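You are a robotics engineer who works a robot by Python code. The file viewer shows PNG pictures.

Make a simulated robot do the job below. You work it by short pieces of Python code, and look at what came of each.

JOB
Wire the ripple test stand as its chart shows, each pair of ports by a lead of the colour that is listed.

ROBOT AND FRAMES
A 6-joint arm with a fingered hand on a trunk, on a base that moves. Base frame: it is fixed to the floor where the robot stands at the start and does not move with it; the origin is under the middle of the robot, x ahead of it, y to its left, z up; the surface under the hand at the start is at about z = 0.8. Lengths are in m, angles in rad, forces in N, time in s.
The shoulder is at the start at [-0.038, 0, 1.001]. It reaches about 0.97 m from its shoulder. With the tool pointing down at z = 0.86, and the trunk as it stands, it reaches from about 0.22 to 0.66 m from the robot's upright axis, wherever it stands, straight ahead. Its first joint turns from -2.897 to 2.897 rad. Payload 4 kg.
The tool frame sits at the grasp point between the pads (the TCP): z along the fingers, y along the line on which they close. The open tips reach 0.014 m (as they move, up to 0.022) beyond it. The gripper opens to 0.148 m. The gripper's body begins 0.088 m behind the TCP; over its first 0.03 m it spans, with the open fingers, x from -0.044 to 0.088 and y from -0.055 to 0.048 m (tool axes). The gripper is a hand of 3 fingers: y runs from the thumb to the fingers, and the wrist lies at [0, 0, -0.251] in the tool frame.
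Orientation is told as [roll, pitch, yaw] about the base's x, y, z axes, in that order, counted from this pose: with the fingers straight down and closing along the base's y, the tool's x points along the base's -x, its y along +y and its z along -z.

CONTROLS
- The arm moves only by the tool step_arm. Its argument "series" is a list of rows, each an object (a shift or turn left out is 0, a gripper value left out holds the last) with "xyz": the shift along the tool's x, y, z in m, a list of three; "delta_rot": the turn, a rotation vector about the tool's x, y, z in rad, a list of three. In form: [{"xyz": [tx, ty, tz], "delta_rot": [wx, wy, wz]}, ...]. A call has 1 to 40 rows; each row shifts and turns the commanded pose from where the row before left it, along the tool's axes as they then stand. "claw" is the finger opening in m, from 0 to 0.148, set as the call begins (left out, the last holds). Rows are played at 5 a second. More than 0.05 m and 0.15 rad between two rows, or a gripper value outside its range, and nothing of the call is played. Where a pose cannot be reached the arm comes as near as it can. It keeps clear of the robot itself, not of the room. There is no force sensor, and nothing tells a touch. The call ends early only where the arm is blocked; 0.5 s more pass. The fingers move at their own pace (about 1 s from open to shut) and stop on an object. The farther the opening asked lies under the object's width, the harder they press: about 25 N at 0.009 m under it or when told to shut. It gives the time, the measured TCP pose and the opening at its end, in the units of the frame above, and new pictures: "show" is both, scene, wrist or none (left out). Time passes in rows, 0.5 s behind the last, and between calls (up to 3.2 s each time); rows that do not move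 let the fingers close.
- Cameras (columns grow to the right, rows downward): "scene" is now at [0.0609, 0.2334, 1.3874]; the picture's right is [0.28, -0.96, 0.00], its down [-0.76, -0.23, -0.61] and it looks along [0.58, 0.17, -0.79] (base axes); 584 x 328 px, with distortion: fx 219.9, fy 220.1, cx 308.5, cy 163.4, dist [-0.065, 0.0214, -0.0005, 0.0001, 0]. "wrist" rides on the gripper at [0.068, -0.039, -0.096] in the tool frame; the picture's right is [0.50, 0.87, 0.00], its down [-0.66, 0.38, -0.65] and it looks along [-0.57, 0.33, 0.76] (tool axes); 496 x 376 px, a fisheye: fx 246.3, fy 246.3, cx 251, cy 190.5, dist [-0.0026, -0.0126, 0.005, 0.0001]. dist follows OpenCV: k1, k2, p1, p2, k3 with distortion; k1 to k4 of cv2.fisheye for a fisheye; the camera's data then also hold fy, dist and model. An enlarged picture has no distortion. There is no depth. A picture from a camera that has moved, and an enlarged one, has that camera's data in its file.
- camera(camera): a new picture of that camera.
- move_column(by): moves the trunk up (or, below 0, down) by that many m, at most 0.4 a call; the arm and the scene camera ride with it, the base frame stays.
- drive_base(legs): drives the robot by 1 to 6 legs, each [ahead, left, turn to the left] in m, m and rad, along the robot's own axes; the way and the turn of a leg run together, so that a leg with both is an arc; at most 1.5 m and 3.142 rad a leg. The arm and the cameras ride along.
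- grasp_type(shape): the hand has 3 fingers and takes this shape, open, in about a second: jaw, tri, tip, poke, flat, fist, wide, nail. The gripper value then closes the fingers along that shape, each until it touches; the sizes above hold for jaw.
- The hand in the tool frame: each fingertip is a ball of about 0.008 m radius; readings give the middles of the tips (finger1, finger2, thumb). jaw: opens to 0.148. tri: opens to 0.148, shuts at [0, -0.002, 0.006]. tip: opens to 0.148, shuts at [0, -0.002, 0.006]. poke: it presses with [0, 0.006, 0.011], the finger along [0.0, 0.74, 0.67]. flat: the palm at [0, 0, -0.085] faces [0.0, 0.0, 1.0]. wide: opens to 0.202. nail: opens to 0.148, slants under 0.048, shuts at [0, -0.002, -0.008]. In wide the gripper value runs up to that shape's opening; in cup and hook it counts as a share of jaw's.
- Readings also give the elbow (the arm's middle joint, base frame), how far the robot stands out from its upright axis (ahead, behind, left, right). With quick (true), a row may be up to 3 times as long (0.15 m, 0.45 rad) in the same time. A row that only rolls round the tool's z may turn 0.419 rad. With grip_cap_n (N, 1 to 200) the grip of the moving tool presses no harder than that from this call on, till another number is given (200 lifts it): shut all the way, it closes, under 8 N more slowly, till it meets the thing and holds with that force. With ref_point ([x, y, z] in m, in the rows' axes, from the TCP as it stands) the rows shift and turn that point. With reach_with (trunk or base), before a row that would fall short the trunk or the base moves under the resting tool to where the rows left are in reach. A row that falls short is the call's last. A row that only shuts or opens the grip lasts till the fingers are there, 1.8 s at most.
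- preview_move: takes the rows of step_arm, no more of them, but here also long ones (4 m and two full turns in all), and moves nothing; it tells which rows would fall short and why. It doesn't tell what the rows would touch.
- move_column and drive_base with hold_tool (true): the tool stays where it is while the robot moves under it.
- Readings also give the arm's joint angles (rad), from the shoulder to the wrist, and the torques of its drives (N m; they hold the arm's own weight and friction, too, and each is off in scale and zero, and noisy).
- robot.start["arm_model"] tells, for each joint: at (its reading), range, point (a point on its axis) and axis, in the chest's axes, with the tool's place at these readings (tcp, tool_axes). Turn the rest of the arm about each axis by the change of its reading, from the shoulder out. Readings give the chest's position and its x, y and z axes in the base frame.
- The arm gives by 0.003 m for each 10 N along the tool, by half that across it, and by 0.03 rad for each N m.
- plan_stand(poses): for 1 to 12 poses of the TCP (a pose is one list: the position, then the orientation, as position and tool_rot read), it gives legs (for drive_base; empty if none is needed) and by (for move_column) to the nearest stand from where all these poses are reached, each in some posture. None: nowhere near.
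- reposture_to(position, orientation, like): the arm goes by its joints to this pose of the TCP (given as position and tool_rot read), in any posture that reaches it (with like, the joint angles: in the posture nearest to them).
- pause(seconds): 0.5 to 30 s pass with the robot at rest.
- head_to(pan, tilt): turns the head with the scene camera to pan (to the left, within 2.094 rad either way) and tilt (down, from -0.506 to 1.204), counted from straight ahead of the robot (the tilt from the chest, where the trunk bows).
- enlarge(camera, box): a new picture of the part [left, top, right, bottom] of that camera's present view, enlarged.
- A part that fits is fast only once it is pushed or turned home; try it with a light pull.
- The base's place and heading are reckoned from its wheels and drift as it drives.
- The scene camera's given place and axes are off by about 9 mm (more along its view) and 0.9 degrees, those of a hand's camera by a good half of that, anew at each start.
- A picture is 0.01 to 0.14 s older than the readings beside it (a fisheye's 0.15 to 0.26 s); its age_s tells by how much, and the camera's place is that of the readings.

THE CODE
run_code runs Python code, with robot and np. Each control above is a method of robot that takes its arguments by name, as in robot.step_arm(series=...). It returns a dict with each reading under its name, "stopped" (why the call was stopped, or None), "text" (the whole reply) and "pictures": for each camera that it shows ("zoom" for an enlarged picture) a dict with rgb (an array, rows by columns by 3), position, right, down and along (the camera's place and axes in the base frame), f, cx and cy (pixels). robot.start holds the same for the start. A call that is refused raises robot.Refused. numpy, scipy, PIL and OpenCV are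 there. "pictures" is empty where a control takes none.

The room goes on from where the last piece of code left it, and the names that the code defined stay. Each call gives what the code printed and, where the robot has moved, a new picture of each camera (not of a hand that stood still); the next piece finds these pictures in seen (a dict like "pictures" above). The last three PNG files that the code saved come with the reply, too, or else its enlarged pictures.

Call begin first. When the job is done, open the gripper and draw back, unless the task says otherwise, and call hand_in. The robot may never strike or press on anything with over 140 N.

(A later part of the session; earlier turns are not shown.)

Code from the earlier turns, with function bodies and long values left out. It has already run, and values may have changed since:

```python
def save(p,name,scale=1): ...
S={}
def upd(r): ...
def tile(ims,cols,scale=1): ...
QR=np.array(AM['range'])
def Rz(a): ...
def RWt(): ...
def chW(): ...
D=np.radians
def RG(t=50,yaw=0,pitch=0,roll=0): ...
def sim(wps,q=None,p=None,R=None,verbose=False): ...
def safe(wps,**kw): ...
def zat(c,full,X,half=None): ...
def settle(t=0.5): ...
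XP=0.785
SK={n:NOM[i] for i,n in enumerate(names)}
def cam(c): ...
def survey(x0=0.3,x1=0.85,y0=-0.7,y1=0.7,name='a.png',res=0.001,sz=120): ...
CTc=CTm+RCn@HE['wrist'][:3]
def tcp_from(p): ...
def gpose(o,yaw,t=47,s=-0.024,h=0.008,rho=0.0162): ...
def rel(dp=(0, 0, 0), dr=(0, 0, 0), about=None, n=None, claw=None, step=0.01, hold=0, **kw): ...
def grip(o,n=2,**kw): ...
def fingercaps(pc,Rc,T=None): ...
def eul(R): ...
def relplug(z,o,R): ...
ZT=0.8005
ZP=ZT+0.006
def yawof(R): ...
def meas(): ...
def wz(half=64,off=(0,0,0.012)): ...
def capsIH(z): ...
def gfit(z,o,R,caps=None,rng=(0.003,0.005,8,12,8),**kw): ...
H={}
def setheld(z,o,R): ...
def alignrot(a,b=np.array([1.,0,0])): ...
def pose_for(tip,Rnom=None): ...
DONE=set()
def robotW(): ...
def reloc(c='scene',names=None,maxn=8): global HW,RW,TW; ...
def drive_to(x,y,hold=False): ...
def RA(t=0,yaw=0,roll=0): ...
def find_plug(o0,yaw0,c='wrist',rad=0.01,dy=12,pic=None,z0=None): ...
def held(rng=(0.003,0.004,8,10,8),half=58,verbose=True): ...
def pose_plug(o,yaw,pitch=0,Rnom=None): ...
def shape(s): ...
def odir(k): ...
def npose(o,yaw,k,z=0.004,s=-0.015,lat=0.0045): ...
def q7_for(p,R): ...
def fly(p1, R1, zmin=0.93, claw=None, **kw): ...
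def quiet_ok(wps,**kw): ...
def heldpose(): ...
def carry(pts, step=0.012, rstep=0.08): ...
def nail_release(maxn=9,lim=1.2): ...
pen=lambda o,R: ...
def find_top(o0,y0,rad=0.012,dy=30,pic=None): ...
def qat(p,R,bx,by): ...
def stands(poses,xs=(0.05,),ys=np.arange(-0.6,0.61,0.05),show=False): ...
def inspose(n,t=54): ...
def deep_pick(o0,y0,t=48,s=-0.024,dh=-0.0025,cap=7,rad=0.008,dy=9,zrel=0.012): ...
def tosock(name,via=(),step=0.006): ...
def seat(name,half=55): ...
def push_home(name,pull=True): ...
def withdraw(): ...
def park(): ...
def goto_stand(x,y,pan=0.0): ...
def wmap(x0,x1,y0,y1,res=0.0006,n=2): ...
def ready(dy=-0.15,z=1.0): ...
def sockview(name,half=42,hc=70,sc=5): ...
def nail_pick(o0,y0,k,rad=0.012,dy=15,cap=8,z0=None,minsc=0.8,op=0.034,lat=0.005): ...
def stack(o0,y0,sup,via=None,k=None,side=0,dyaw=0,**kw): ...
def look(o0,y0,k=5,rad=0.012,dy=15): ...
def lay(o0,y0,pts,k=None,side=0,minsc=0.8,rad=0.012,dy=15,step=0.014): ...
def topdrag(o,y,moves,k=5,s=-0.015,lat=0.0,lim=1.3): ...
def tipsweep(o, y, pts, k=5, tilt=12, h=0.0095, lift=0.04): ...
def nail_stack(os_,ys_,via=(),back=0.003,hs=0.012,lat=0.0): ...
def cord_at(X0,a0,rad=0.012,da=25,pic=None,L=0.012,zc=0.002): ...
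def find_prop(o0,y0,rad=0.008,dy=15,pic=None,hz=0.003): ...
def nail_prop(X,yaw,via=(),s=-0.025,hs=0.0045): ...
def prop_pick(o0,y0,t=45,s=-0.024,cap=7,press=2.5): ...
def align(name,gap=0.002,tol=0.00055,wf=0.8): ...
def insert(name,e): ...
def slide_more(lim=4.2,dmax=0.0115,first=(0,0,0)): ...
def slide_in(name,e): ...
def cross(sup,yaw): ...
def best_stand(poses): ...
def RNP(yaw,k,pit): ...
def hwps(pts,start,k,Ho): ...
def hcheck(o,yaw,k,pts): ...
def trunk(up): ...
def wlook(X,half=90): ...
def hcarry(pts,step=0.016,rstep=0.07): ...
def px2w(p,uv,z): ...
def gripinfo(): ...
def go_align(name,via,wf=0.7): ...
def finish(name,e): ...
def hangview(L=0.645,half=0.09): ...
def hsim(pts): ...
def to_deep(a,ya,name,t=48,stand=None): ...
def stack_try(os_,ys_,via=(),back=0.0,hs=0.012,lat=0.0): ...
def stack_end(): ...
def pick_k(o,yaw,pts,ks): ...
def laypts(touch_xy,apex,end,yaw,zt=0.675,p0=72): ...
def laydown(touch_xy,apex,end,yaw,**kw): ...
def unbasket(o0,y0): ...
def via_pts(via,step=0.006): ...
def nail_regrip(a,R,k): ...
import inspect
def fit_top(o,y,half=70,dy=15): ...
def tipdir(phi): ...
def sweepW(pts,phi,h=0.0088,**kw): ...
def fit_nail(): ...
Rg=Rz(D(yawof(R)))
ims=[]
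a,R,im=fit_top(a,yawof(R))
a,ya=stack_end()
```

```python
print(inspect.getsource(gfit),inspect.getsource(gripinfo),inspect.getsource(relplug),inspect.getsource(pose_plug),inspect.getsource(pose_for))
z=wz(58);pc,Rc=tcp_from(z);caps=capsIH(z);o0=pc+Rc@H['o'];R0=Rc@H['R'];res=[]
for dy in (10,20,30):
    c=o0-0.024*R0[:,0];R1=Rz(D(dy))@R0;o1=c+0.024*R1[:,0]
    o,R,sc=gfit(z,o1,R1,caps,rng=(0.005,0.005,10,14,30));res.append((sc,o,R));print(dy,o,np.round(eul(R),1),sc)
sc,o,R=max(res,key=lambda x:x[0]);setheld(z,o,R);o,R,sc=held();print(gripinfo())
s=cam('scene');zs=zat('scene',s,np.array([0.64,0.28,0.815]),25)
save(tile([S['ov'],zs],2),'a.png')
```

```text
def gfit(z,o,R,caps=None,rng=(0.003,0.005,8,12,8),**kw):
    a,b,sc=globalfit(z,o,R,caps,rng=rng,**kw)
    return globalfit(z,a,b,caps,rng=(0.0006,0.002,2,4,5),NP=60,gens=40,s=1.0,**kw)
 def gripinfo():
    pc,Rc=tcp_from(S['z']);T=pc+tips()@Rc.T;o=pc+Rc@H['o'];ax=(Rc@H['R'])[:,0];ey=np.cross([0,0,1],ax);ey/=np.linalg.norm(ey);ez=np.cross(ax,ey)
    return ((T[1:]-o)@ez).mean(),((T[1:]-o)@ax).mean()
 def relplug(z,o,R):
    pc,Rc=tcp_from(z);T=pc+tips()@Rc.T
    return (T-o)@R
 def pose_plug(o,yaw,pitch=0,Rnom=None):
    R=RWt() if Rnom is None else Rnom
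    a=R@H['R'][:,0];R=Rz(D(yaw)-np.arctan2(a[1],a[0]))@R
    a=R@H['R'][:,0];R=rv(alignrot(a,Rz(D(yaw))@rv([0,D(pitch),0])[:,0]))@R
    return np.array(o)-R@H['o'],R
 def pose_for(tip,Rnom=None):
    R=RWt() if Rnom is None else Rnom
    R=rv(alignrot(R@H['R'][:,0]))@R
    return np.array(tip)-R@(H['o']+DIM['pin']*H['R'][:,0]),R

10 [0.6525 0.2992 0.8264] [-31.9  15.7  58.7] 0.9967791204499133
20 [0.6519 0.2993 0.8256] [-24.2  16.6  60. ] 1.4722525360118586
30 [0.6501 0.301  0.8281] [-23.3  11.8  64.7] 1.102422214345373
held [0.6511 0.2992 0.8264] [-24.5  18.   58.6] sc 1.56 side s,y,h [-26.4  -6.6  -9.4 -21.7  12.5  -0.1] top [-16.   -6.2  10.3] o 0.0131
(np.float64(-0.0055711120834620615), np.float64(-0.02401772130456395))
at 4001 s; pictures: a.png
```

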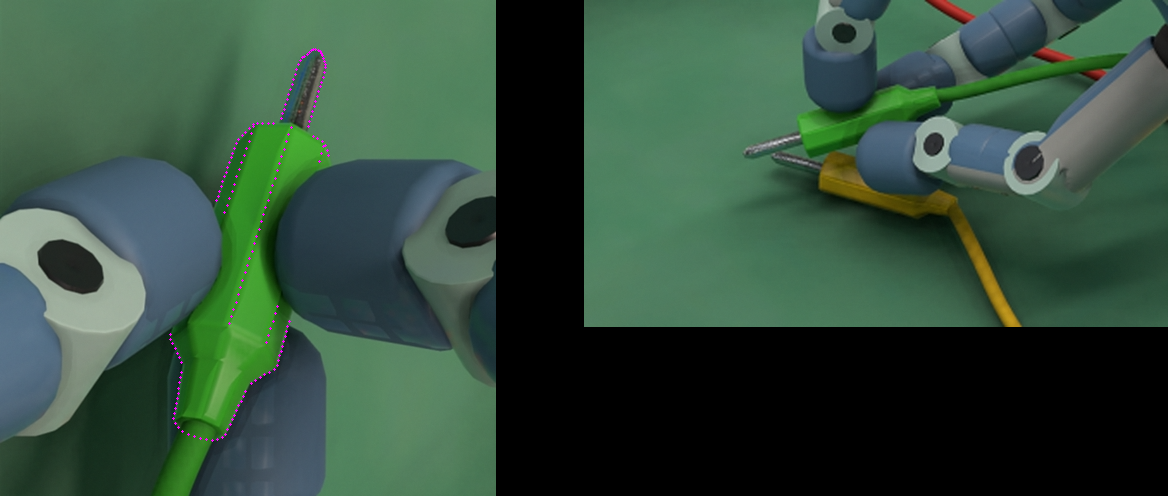

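```python
rel([0,0,0.02],step=0.004);settle(1);o,R,sc=held(rng=(0.003,0.004,8,10,12))
s=cam('scene');zs=zat('scene',s,np.array([0.64,0.28,0.825]),25)
save(tile([S['ov'],zs],2),'a.png')
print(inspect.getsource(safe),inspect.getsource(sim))
p,Rr=pose_for(SK['BE']+[0.014,0,0]);print(p,np.degrees(np.arccos(-Rr[2,2])),Rr.round(2))
wps=[pose_plug(np.array([0.66,0.27,0.875]),40),pose_plug(np.array([0.69,0.19,0.875]),15),pose_for(SK['BE']-[0.028,0,0]),(p,Rr)]
ok,Q=sim(wps);print(ok,Q[-1].round(2),Q.min(0).round(2),Q.max(0).round(2))
```

```text
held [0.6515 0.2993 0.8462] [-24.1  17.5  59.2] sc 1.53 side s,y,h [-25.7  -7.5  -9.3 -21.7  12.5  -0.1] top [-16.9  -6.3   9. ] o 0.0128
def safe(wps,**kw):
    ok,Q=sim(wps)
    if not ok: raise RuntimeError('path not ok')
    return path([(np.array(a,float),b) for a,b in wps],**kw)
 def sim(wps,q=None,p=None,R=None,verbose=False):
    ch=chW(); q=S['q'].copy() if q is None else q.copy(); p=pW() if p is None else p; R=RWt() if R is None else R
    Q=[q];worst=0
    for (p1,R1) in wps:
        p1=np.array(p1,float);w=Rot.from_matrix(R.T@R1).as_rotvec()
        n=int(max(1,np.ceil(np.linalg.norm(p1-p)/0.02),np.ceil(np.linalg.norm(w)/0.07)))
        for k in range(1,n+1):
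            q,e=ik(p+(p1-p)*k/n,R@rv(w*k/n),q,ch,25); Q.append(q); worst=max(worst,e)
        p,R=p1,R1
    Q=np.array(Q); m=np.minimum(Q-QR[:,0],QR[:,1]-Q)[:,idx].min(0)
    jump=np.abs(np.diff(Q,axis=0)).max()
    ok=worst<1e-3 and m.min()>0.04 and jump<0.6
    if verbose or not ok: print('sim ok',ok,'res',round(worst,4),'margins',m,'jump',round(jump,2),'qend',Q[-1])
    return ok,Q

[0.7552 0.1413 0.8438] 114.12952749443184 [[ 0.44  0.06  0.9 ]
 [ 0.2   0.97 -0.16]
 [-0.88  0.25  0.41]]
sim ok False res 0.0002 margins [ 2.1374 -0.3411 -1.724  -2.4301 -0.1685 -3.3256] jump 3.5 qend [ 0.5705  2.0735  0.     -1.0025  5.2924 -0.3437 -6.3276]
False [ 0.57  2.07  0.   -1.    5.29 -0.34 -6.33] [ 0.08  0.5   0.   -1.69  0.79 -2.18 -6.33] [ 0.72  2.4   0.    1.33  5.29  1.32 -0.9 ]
at 4003 s; pictures: scene, wrist, a.png
```

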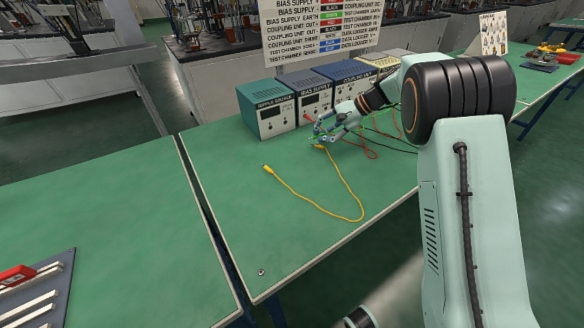

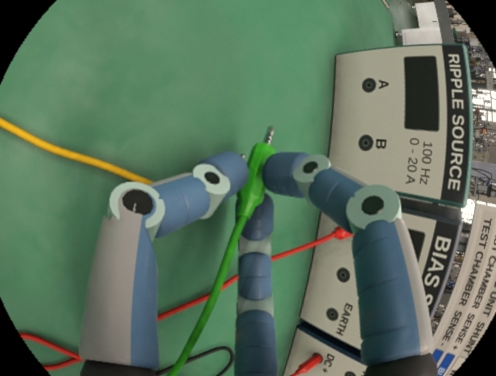

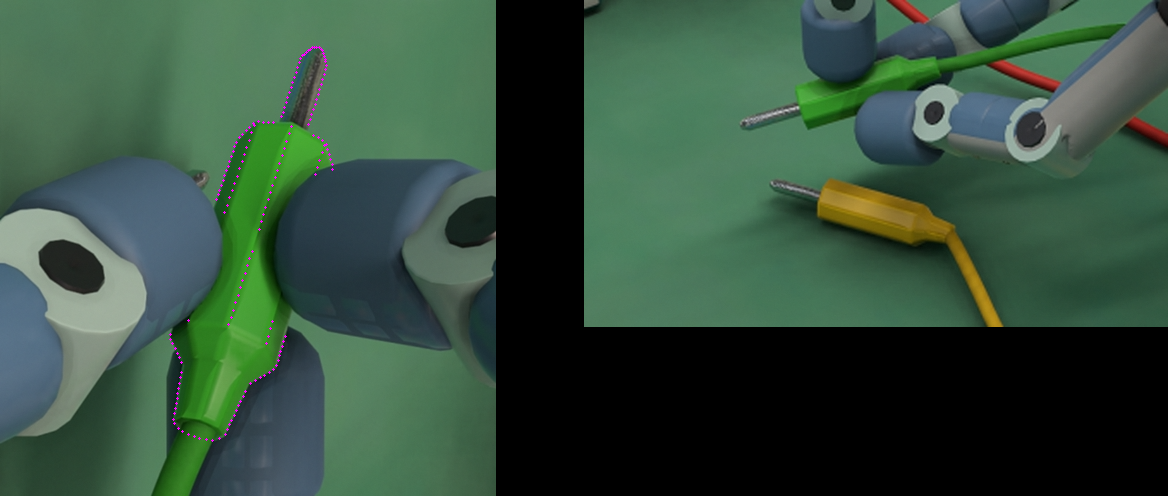

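```python
print(RWt().round(2));print((RWt()@H['R']).round(2));print(H['R'].round(2),H['o']);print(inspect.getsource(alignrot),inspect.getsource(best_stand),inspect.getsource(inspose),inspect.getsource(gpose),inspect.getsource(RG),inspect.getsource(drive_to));print(S['q'].round(2),chW())
```

```text
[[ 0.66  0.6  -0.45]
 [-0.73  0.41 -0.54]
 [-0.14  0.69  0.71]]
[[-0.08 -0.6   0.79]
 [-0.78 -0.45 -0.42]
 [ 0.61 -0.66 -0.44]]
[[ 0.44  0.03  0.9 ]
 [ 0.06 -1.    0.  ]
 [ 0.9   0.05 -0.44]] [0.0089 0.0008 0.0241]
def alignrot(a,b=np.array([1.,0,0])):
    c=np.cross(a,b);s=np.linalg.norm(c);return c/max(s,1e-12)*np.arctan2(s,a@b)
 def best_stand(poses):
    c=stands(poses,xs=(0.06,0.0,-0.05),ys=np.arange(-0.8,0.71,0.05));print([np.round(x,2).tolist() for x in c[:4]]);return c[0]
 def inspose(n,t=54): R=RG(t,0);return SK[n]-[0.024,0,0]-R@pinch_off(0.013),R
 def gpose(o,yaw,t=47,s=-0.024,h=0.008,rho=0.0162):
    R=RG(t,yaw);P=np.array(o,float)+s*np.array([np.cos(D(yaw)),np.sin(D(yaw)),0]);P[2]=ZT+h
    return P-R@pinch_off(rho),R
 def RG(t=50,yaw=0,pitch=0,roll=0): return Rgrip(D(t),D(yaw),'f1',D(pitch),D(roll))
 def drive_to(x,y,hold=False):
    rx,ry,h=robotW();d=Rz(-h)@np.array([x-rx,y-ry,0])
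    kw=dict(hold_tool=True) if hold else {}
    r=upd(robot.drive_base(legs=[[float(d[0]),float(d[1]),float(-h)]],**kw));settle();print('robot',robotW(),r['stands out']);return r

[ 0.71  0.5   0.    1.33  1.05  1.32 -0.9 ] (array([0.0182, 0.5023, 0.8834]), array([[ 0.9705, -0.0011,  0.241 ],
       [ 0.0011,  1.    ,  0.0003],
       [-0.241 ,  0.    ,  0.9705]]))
at 4003 s; pictures: none, as the robot has not moved
```

```python
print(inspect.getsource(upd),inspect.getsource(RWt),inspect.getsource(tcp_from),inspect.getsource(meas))
import types,dis
used={}
def gl(code):
    out=set(i.argval for i in dis.get_instructions(code) if i.opname=='LOAD_GLOBAL')
    for c_ in code.co_consts:
        if isinstance(c_,types.CodeType): out|=gl(c_)
    return out
for n_,f_ in list(globals().items()):
    if isinstance(f_,types.FunctionType) and f_.__globals__ is globals():
        for g_ in gl(f_.__code__):
            if g_ in globals() and not isinstance(globals()[g_],(types.FunctionType,types.ModuleType,type)): used.setdefault(g_,[]).append(n_)
for g_,l_ in sorted(used.items()): print(g_,type(globals()[g_]).__name__,l_[:6])
```

```text
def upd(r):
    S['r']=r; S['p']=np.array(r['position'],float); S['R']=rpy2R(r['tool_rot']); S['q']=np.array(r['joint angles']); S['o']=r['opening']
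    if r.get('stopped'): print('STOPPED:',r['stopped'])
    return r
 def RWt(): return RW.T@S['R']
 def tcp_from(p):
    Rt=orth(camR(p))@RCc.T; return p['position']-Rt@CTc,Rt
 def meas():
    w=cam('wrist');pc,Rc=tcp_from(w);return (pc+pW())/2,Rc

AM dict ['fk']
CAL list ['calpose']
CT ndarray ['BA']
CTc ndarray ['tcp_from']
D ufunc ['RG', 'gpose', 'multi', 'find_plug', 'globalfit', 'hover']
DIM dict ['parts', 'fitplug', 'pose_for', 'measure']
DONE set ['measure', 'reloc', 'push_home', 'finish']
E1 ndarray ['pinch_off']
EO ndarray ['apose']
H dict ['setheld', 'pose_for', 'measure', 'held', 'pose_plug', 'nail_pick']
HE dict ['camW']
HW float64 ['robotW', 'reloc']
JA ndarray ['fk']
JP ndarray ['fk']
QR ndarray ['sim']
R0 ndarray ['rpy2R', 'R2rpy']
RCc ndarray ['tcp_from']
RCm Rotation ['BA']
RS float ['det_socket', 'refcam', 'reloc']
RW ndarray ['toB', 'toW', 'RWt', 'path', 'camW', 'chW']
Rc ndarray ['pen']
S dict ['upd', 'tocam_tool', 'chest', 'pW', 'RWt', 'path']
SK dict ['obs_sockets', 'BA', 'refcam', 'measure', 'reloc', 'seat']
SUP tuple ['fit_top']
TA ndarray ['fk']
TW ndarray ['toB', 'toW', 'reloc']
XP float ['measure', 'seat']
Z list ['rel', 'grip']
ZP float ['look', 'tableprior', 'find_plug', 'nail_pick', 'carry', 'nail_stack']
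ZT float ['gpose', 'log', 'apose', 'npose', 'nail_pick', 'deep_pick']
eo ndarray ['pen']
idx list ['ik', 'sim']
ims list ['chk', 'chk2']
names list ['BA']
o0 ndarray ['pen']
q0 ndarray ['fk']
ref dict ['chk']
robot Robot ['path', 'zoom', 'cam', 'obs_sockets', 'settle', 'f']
at 4003 s; pictures: none, as the robot has not moved
```

```python
R0=np.diag([-1.,1.,-1.]);upd(S['r'])
print(RWt().round(3));print(tcp_from(cam('wrist'))[1].round(3))
p,Rr=pose_for(SK['BE']+[0.014,0,0]);print(p,np.degrees(np.arccos(-Rr[2,2])),Rr.round(2))
wps=[pose_plug(np.array([0.66,0.27,0.875]),40),pose_plug(np.array([0.69,0.19,0.875]),15),pose_for(SK['BE']-[0.028,0,0]),(p,Rr)]
ok,Q=sim(wps);print(ok,Q[-1].round(2),Q.min(0).round(2),Q.max(0).round(2));print(QR)
```

```text
[[ 0.001  0.873  0.487]
 [ 0.767 -0.313  0.559]
 [ 0.641  0.373 -0.671]]
[[ 0.001  0.874  0.487]
 [ 0.766 -0.313  0.561]
 [ 0.643  0.372 -0.669]]
[0.7552 0.1408 0.8485] 67.06555245128908 [[ 0.44  0.06  0.9 ]
 [ 0.53 -0.83 -0.2 ]
 [ 0.73  0.56 -0.39]]
True [ 0.6   0.53  0.    1.5   2.17  0.48 -1.33] [ 0.6   0.38  0.    1.33  1.05  0.48 -1.41] [ 0.8   0.53  0.    1.7   2.22  1.32 -0.9 ]
[[-2.8623  2.8623]
 [-1.4661  2.0595]
 [ 0.      0.    ]
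 [ 0.0349  2.5656]
 [-2.8623  2.8623]
 [-2.0071  2.0071]
 [-3.002   3.002 ]]
at 4003 s; pictures: none, as the robot has not moved
```

```python
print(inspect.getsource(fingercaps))
def clear_at(name):
    p_,R_=pose_plug(SK[name],0)
    cs=fingercaps(p_,R_)
    for c_ in cs:
        a_,b_,r_=c_[0],c_[1],c_[2];P_=a_+np.linspace(0,1,12)[:,None]*(b_-a_);best=(9,'')
        for n_ in DONE:
            L_=SK[n_]-np.linspace(0,0.045,10)[:,None]*np.array([1,0,0]);d_=np.linalg.norm(P_[:,None]-L_[None],axis=2).min()-r_-0.007
            best=min(best,(d_,n_))
        print(np.round(a_,3),np.round(b_,3),'table %.3f panel %.3f plug %.3f %s'%(P_[:,2].min()-r_-ZT,XP-P_[:,0].max()-r_,*best))
    print('cam',p_+R_@CTc,'tilt',np.degrees(np.arccos(-R_[2,2])))
clear_at('BE')
```

```text
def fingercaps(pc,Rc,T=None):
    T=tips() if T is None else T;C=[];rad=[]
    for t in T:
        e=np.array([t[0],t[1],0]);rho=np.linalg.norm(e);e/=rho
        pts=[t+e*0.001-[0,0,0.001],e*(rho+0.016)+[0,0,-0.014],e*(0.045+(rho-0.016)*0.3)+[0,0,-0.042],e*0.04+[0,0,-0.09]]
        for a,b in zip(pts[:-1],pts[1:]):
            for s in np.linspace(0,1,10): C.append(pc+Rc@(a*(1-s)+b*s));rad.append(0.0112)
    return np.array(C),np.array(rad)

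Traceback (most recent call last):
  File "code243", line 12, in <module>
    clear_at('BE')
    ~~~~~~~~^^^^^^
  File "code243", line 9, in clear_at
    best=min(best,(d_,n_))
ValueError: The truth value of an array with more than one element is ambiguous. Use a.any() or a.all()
at 4003 s; pictures: none, as the robot has not moved
```

```python
def clear_at(name,pose=None):
    p_,R_=pose_plug(SK[name],0) if pose is None else pose
    C_,r_=fingercaps(p_,R_)
    for i_ in range(3):
        P_=C_[30*i_:30*i_+30];best=(9,'')
        for n_ in DONE:
            L_=SK[n_]-np.linspace(0,0.045,10)[:,None]*np.array([1,0,0]);d_=np.linalg.norm(P_[:,None]-L_[None],axis=2).min()-0.0112-0.007
            best=min(best,(float(d_),n_))
        print(np.round(P_[0],3),np.round(P_[19],3),'table %.3f panel %.3f plug %.3f %s'%(P_[:,2].min()-0.0112-ZT,XP-P_[:,0].max()-0.0112,*best))
    print('cam',p_+R_@CTc,'tilt',np.degrees(np.arccos(-R_[2,2])))
clear_at('BE')
```

```text
[0.768 0.138 0.858] [0.739 0.139 0.906] table 0.046 panel 0.006 plug 0.051 DCP
[0.758 0.129 0.841] [0.707 0.11  0.845] table 0.029 panel 0.016 plug 0.030 DCP
[0.762 0.152 0.841] [0.719 0.186 0.847] table 0.029 panel 0.011 plug 0.040 BP
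cam [0.7056 0.2148 0.9221] tilt 65.23120885840737
at 4003 s; pictures: none, as the robot has not moved
```

```python
e=go_align('BE',via=[(0.655,0.28,0.875,48),(0.675,0.22,0.875,25),(0.72,0.15,0.862,0)],wf=0.7)
```

```text
grip h -5.3 s -23.7
held [0.6547 0.2814 0.8758] [-24.    0.7  48.6] sc 1.58 side s,y,h [-25.8  -7.5  -9.4 -21.4  12.5  -0.1] top [-16.4  -6.6  10.4] o 0.0135
held [0.6763 0.2219 0.8741] [-23.7   1.1  25.3] sc 1.66 side s,y,h [-25.7  -7.6  -9.4 -21.2  12.3  -0.1] top [-16.9  -6.1   8.8] o 0.0135
held [0.7194 0.1493 0.8628] [-23.4   1.   -1. ] sc 1.72 side s,y,h [-25.3  -7.9  -9.9 -21.1  12.1  -0.6] top [-17.   -6.3   8.5] o 0.0137
held [0.7409 0.1406 0.8472] [-23.8   0.4  -0.3] sc 1.59 side s,y,h [-25.2  -7.9 -10.  -21.1  12.1  -0.7] top [-16.9  -6.3   8.4] o 0.0137
e[-11.    0.2  -0.1] p[-7.1 -7.2] r145 df0.1 py[-0.  0.] | e[-2.6  2.6  1.5] p[ 0.6 -0.4] r146 df0.7 py[ 0. -2.] | e[-2.4  1.1  1.5] p[-0.6 -0.2] r146 df0.7 py[ 0. -2.] 9
at 4024 s; pictures: scene, wrist, a.png
```

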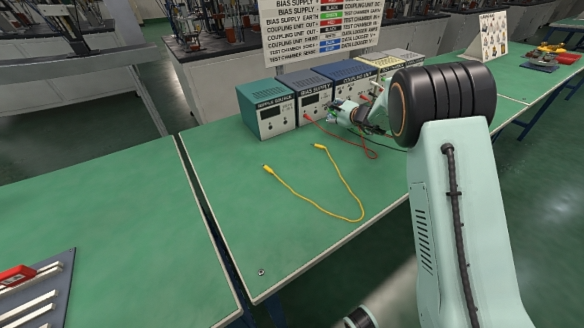

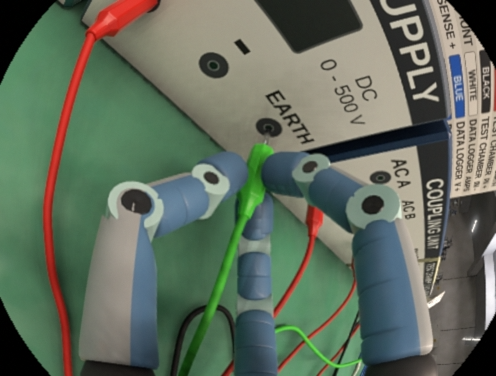

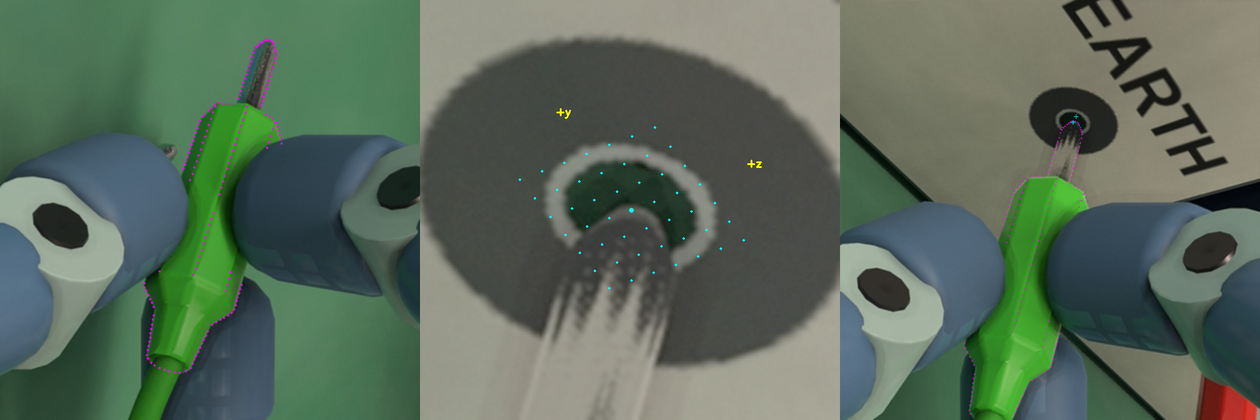

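```python
finish('BE',e)
```

```text
0.4 [-1.3  0.7  0.6] | 1.4 [-1.6  1.   0.5] | 2.8 [-1.2  0.8  0.4] | 3.5 [-0.4  0.1  0.3] | 5.8 [-0.3  0.9  0.5] | 7.0 [1.9 0.3 0.6] | 7.6 [1.9 0.3 0.5] | 10.1 [1.3 0.2 0.2] | 11.3 [0.7 0.4 0.6] | 13.3 [2.4 0.1 0.8] | 0.0143
BE gap mm 5.8 lat [ 0.1 -0.1] rpy [21.1 -0.5  0.1] sc 1.70 disc True
regrip [-3.1 -0.6  4. ] 0.007 [0.0057 0.0092 0.0138] [[-31.7, 2.9, 10.2], [-36.3, -8.0, 3.6], [-33.2, 10.4, -4.5]]
push [(2.8, 7.0), (6.4, 6.5), (6.6, 6.7), (8.3, 8.0), (8.6, 9.9), (8.4, 11.5)]
pull [(6.9, 5.3), (6.5, 3.6), (6.7, -0.1), (5.8, -1.7)]
BE gap mm -0.0 lat [ 0.2 -0.1] rpy [16.  -0.1 -1. ] sc 1.84 disc True
['AMP', 'BE', 'BP', 'DCP', 'IM', 'IP', 'OM', 'OP', 'SH', 'SM', 'SP', 'TE', 'VM', 'VP']
at 4073 s; pictures: scene, wrist, a.png
```

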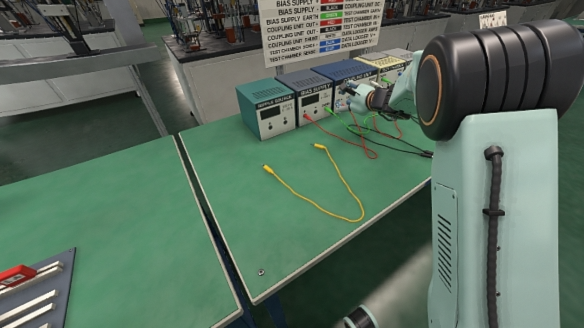

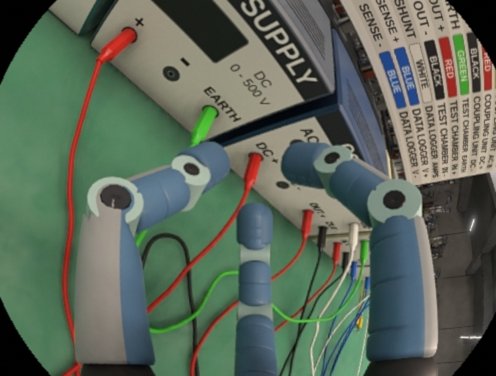

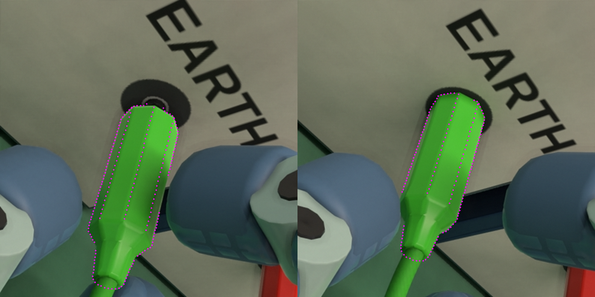

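```python
trunk(True);goto_stand(0.04,0.08,0.0);shape('nail')
rw=robotW();fly([rw[0]+0.27,rw[1]-0.36,1.12],RA(0,-40),zmin=0.95,claw=0.06)
m=survey(0.3,0.82,-0.3,0.55,'a.png',0.0006)
```

```text
chest [0.0004 0.5023 1.0841]
robot [ 0.0347  0.0759 -0.0074] [0.435, 0.3, 0.363, 0.26]
reloc ['ACA', 'B', 'BM', 'A', 'ACB', 'DCM'] d mm [ 0.1 -6.1 -0. ] yaw -0.0068 rms 0.17 robot [ 0.0351  0.077  -0.0006]
at 4092 s; pictures: scene, wrist, a.png
```

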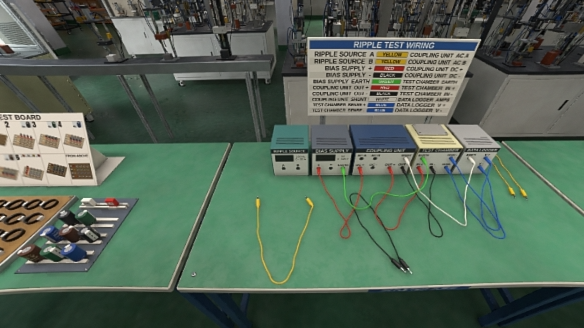

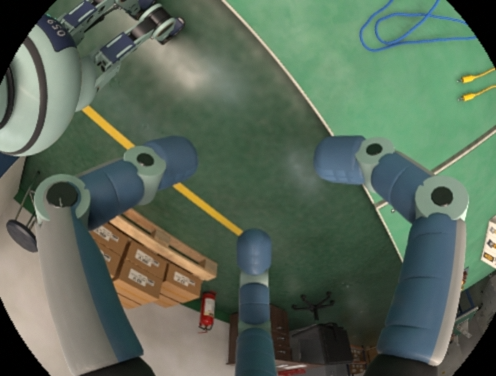

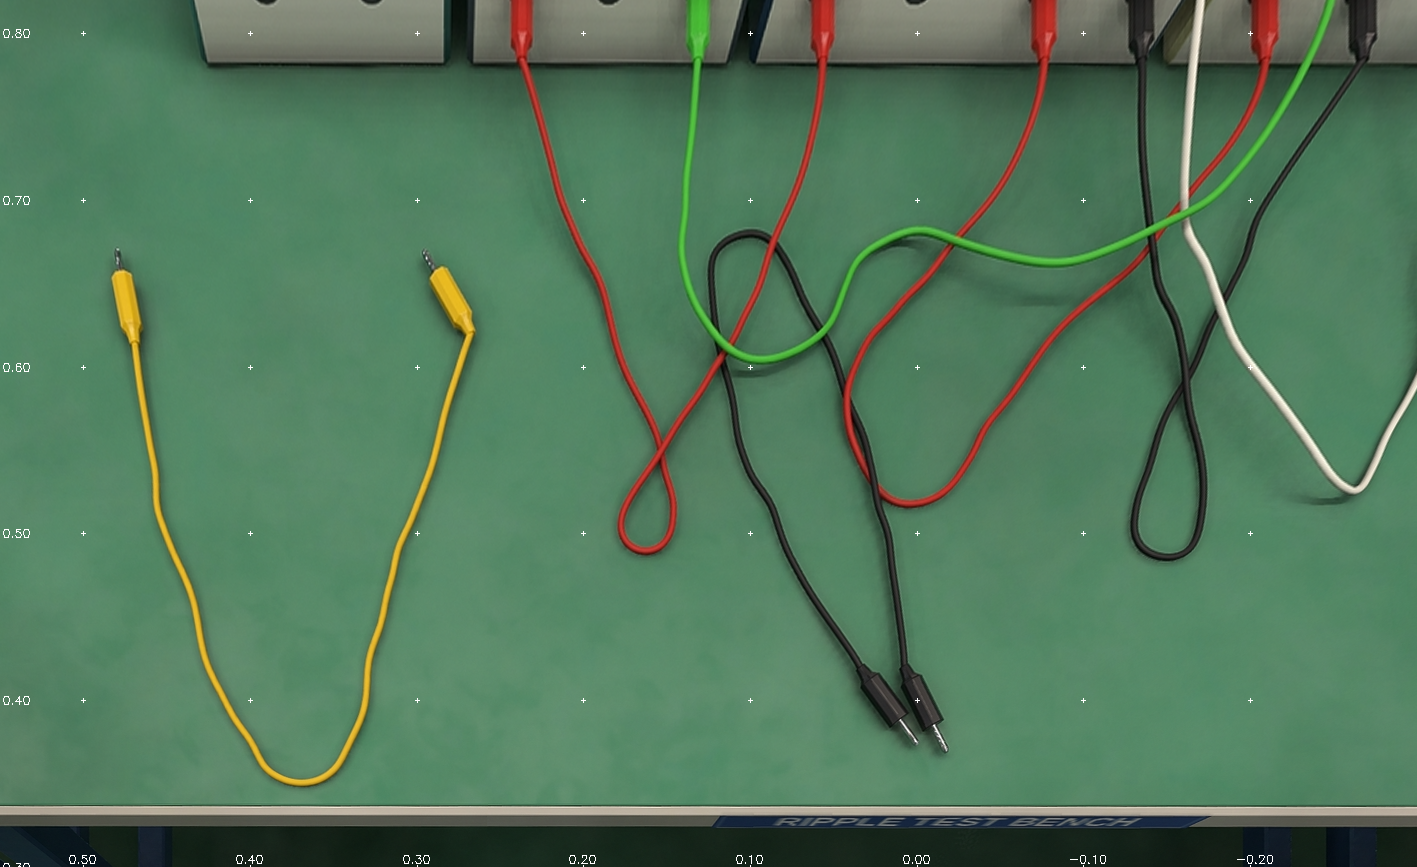

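```python
goto_stand(0.0,0.16,-0.1)
for k_ in range(6):
    p_,R_=npose([0.39,0.05,ZP],-140,k_);q_,e_=q7_for(p_,R_);print(k_,odir(k_)[1],np.round(q_,2),round(e_,4))
```

```text
robot [0.0009 0.1605 0.0044] [0.346, 0.3, 0.335, 0.43]
reloc ['A', 'B', 'ACA', 'BM', 'ACB', 'DCM'] d mm [-0.7 -0.6 -0. ] yaw -0.0012 rms 0.15 robot [0.0016 0.1601 0.0056]
0 -1 [0.24 0.51 0.   2.01 0.09 0.46 2.65] 0.0
1 1 [ 0.23  0.5   0.    2.04  0.09  0.44 -2.57] 0.0
2 -1 [ 0.24  0.51  0.    2.02  0.09  0.46 -1.54] 0.0
3 1 [ 0.23  0.5   0.    2.04  0.09  0.44 -0.48] 0.0
4 -1 [0.24 0.51 0.   2.01 0.09 0.46 0.56] 0.0
5 1 [0.23 0.5  0.   2.04 0.09 0.44 1.62] 0.0
at 4096 s; pictures: scene, wrist, 7715_zoom.png, 7716_zoom.png, 7717_zoom.png
```

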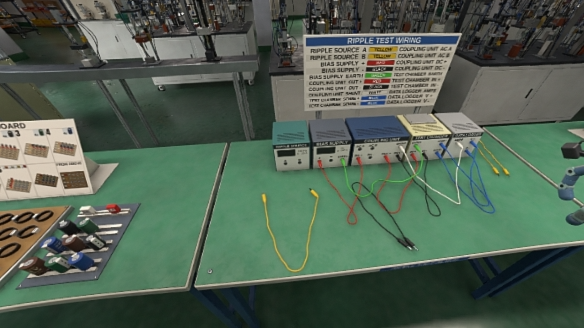

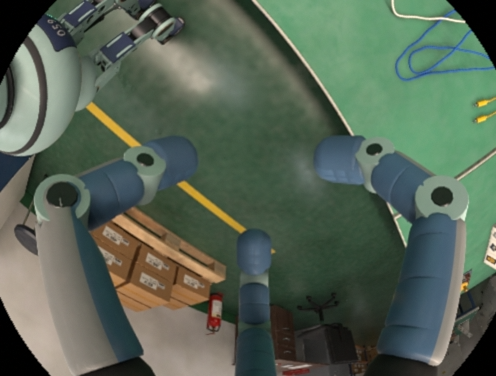

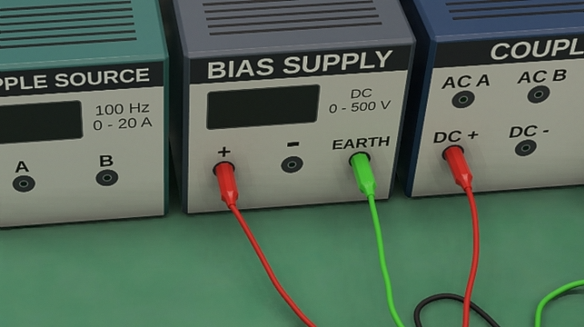

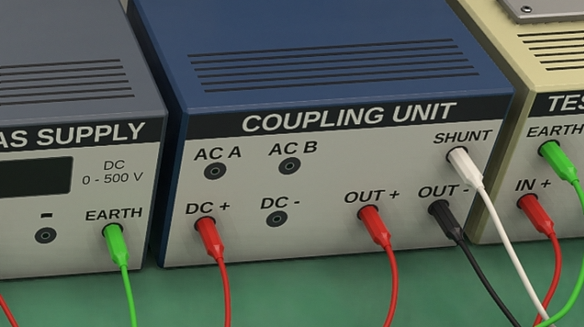

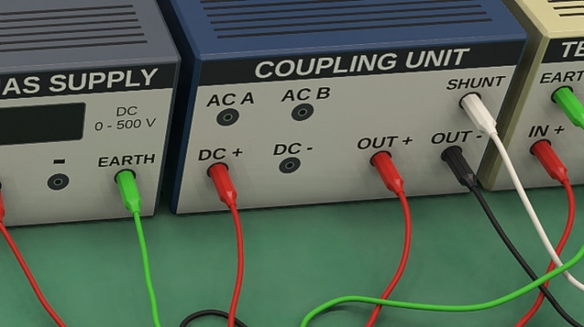

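```python
K1=look([0.388,0.011],-140,k=2,rad=0.008,dy=9);A=S['ov']
o,y,inf=find_plug([0.386,-0.012],-155,rad=0.008,dy=9);print(o,y,inf);K2=(o,y)
save(tile([A,S['ov']],2),'a.png',0.7);save(wmap(0.33,0.5,-0.08,0.12,res=0.0004),'b.png');print(tipdir(33))
```

```text
look [0.3878 0.011  0.8065] -143.5 {'sc': np.float64(1.18), 'dz': np.float64(-1.2), 'pitch': np.float64(-0.9)}
[ 0.3844 -0.0091  0.8065] -154.45209353002798 {'sc': np.float64(1.08), 'dz': np.float64(-1.3), 'pitch': np.float64(-1.3)}
(np.float64(0.40076359692319985), 123, 0)
at 4102 s; pictures: scene, wrist, a.png, b.png
```

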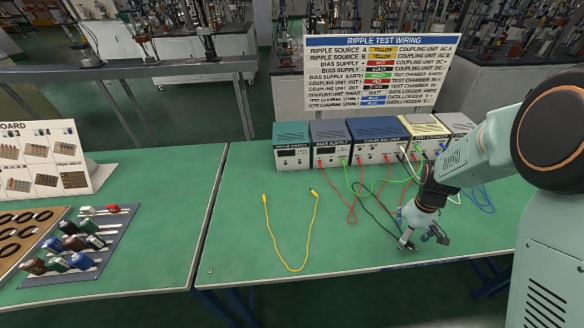

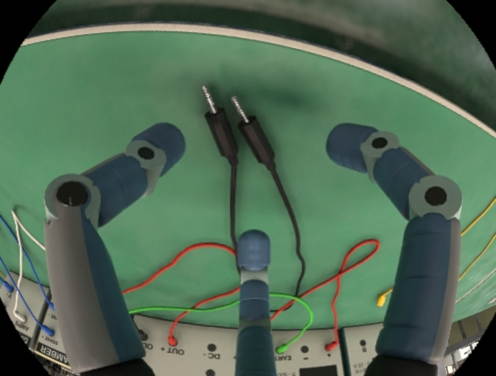

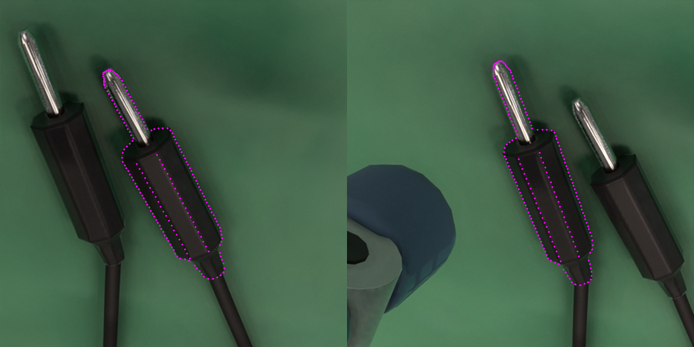

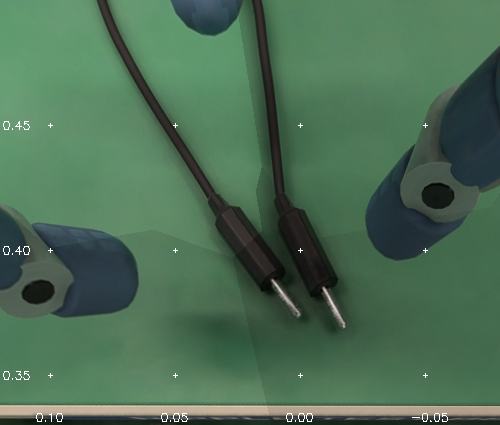

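```python
sweepW([(0.436,0.026),(0.42,0.02),(0.406,0.012),(0.402,0.03),(0.402,0.052)],28)
save(wmap(0.33,0.5,-0.08,0.14,res=0.0004),'b.png')
```

```text
turn 18 118 0
off [0.3 0.7 0.9] tips h [0.03  0.016 0.03 ]
at 4112 s; pictures: scene, wrist, b.png
```

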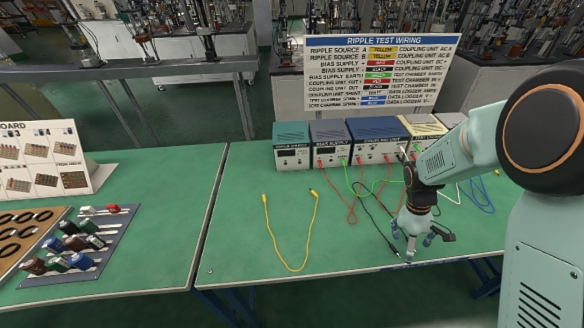

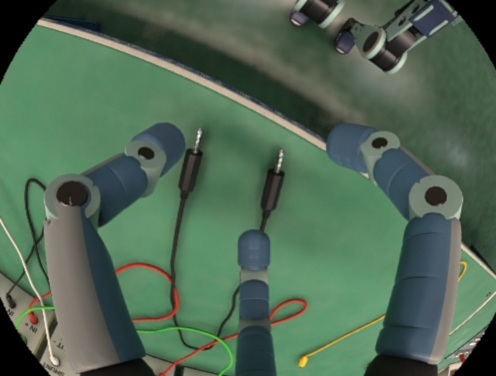

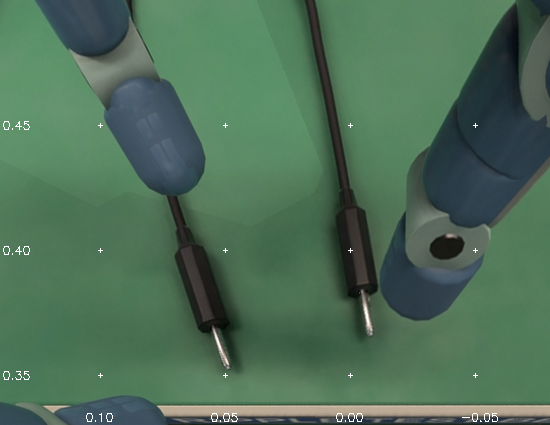

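```python
o,y=nail_pick([0.369,0.054,ZP],-163,2);S['yawu']=y+360*round((-163-y)/360);S['pit']=0
carry([(o[0],o[1],0.02,S['yawu']),(0.375,0.12,0.03,-205),(0.385,0.2,0.04,-240),(0.39,0.3,0.06,-255)],step=0.008)
print(S['q'].round(2))
m=survey(0.3,0.82,-0.3,0.55,'b.png',0.0008);save(S['ovp'],'a.png',0.5)
```

```text
found [0.3699 0.0531 0.8065] -162.3 {'sc': np.float64(1.31), 'dz': np.float64(-0.7), 'pitch': np.float64(-0.8)}
touch z -0.0013 o 0.0135 gap 0.0217 [0.0155 0.0108 0.0126]
carried [0.3906 0.3008 0.8638] o 0.0135 gap 0.0217
[-0.29  0.38  0.    2.05 -0.09  0.55  1.15]
at 4138 s; pictures: scene, wrist, b.png, a.png
```

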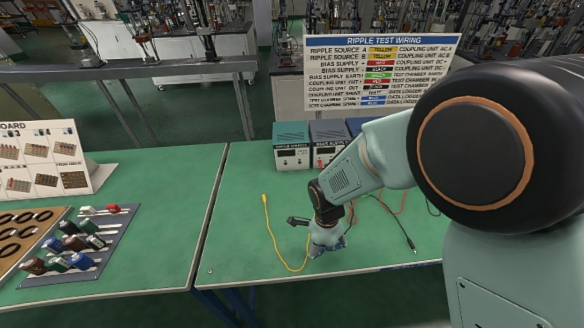

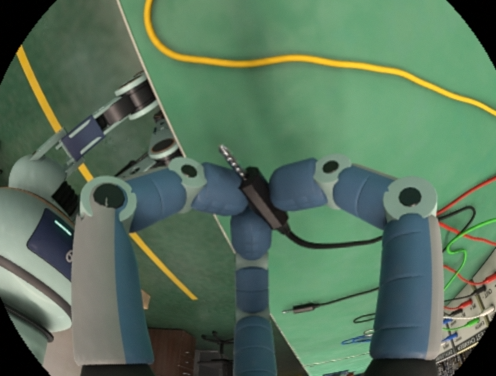

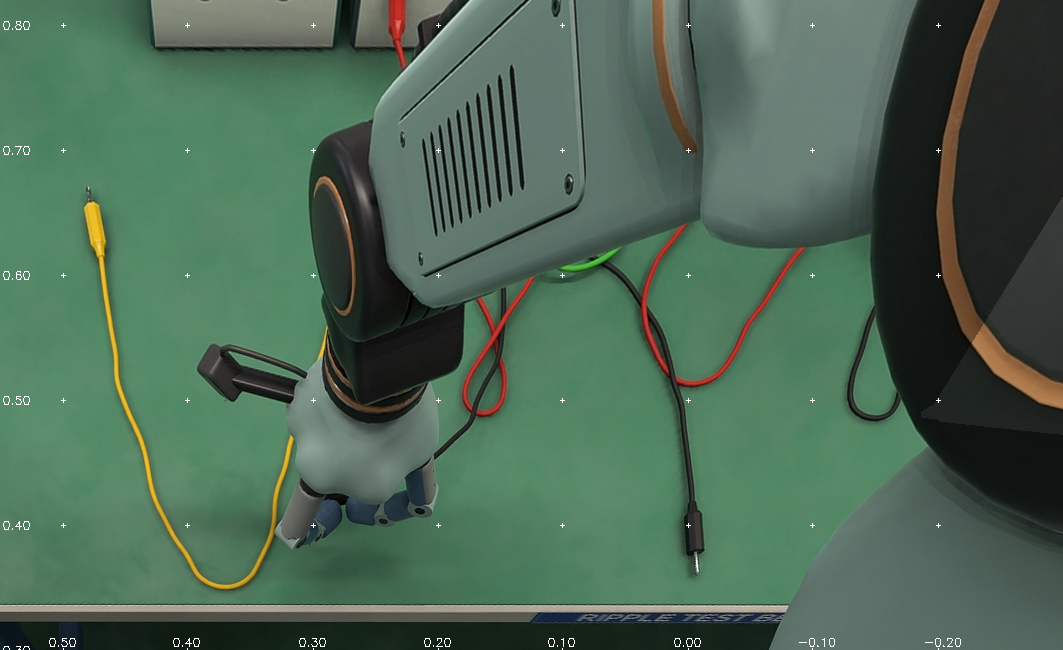

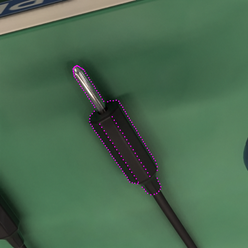

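```python
carry([(0.42,0.33,0.07,-245)],step=0.008)
drive_to(0.0,0.36);settle();print(heldpose(),S['o'])
w=cam('wrist');m=survey(0.3,0.82,-0.3,0.62,'b.png',0.0008);save(wmap(0.35,0.8,-0.15,0.45,res=0.0008,n=3),'a.png')
```

```text
carried [0.4207 0.3294 0.8774] o 0.0135 gap 0.0217
robot [ 0.0015  0.3576 -0.0054] [0.488, 0.3, 0.342, 0.26]
(array([0.422 , 0.5254, 0.8778]), np.float64(114.46174781726411)) 0.0135
at 4144 s; pictures: scene, wrist, b.png, a.png
```

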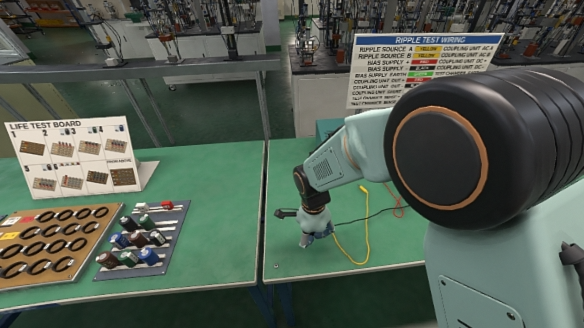

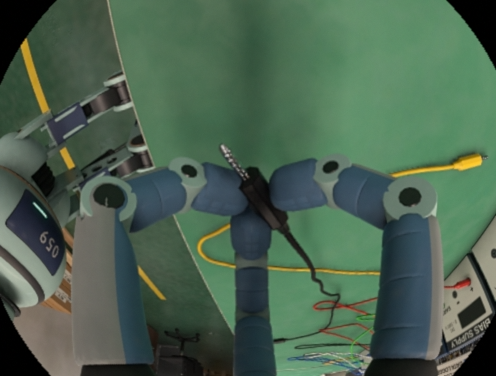

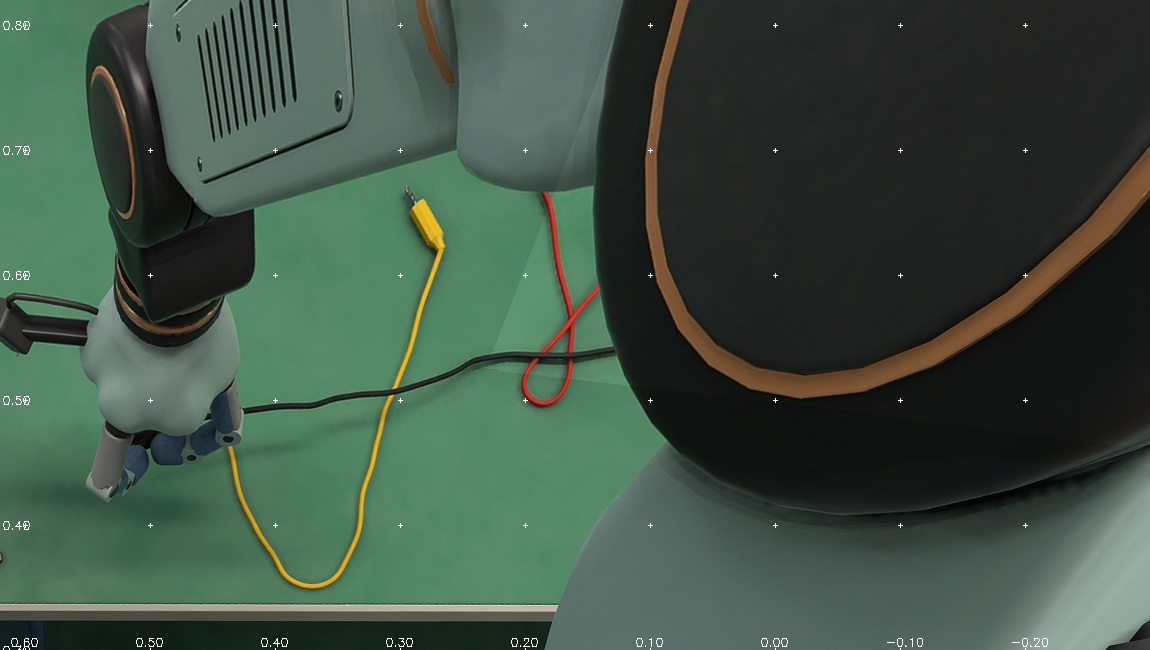

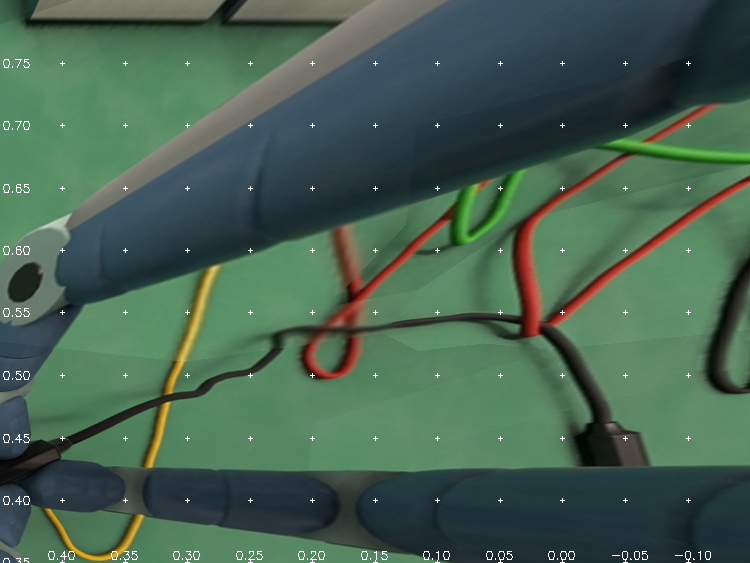

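```python
def wlook(X,half=45):
    w=cam('wrist');return zat('wrist',w,np.array(X),half)['rgb']
ims=[wlook([0.54,0.03,0.82])]
for pt in [(0.42,0.58,0.12,-245,0),(0.42,0.6,0.22,-245,0),(0.42,0.6,0.31,-245,5)]:
    hcarry([pt],step=0.008);ims.append(wlook([0.54,0.06,0.82]))
save(tile(ims,4),'a.png',0.8)
```

```text
at [0.419 0.581 0.12 ] o 0.0135 gap 0.0220
at [0.421 0.601 0.219] o 0.0136 gap 0.0222
at [0.419 0.601 0.31 ] o 0.0134 gap 0.0222
at 4154 s; pictures: scene, wrist, a.png
```

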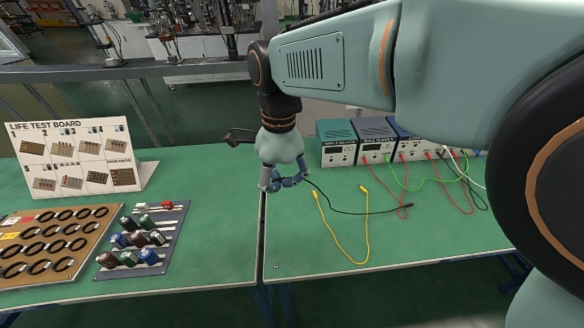

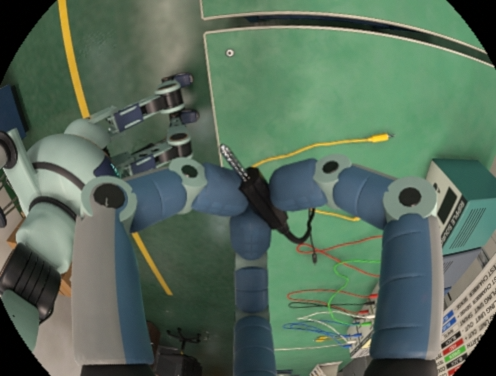

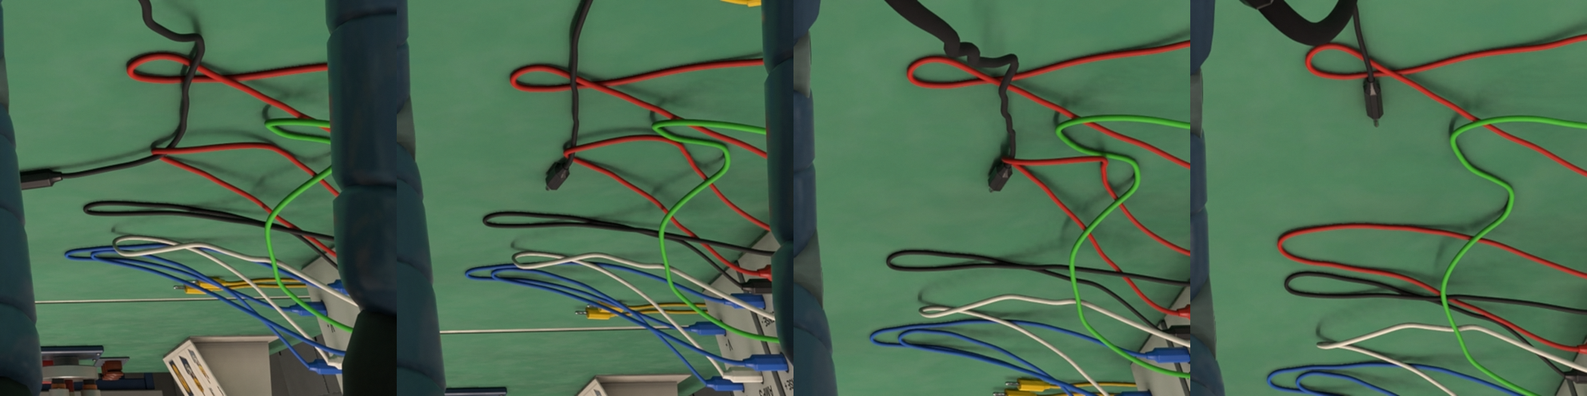

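```python
P1=[(0.44,0.52,0.38,-290,20),(0.46,0.42,0.48,-340,45),(0.5,0.33,0.62,-360,66),(0.53,0.33,0.76,-360,75)]
print(S['q'].round(2),hsim(P1))
```

```text
sim ok True res 0.0 margins [2.3963 1.0884 0.6825 2.4056 0.7171 0.5554] jump 0.07 qend [ 0.1127 -0.2271  0.      1.2699  0.197   0.6336  2.4466]
q6 min 0.49 q7 1.06 2.45
[-0.47  0.2   0.    1.5   0.01  1.29  1.06] True
at 4154 s; pictures: none, as the robot has not moved
```

```python
hcarry(P1[:2],step=0.012);hcarry(P1[2:],step=0.012);settle(3)
upd(robot.head_to(pan=-0.1,tilt=0.72));settle();reloc('scene')
m=survey(0.3,0.82,-0.3,0.62,'b.png',0.0008)
```

```text
at [0.46  0.417 0.481] o 0.0132 gap 0.0222
at [0.53  0.329 0.76 ] o 0.0134 gap 0.0222
reloc ['A', 'B', 'BM', 'ACA', 'ACB', 'DCM'] d mm [ 0.1 -0.7 -0. ] yaw -0.0021 rms 0.17 robot [ 0.0009  0.3568 -0.0033]
at 4172 s; pictures: scene, wrist, b.png
```

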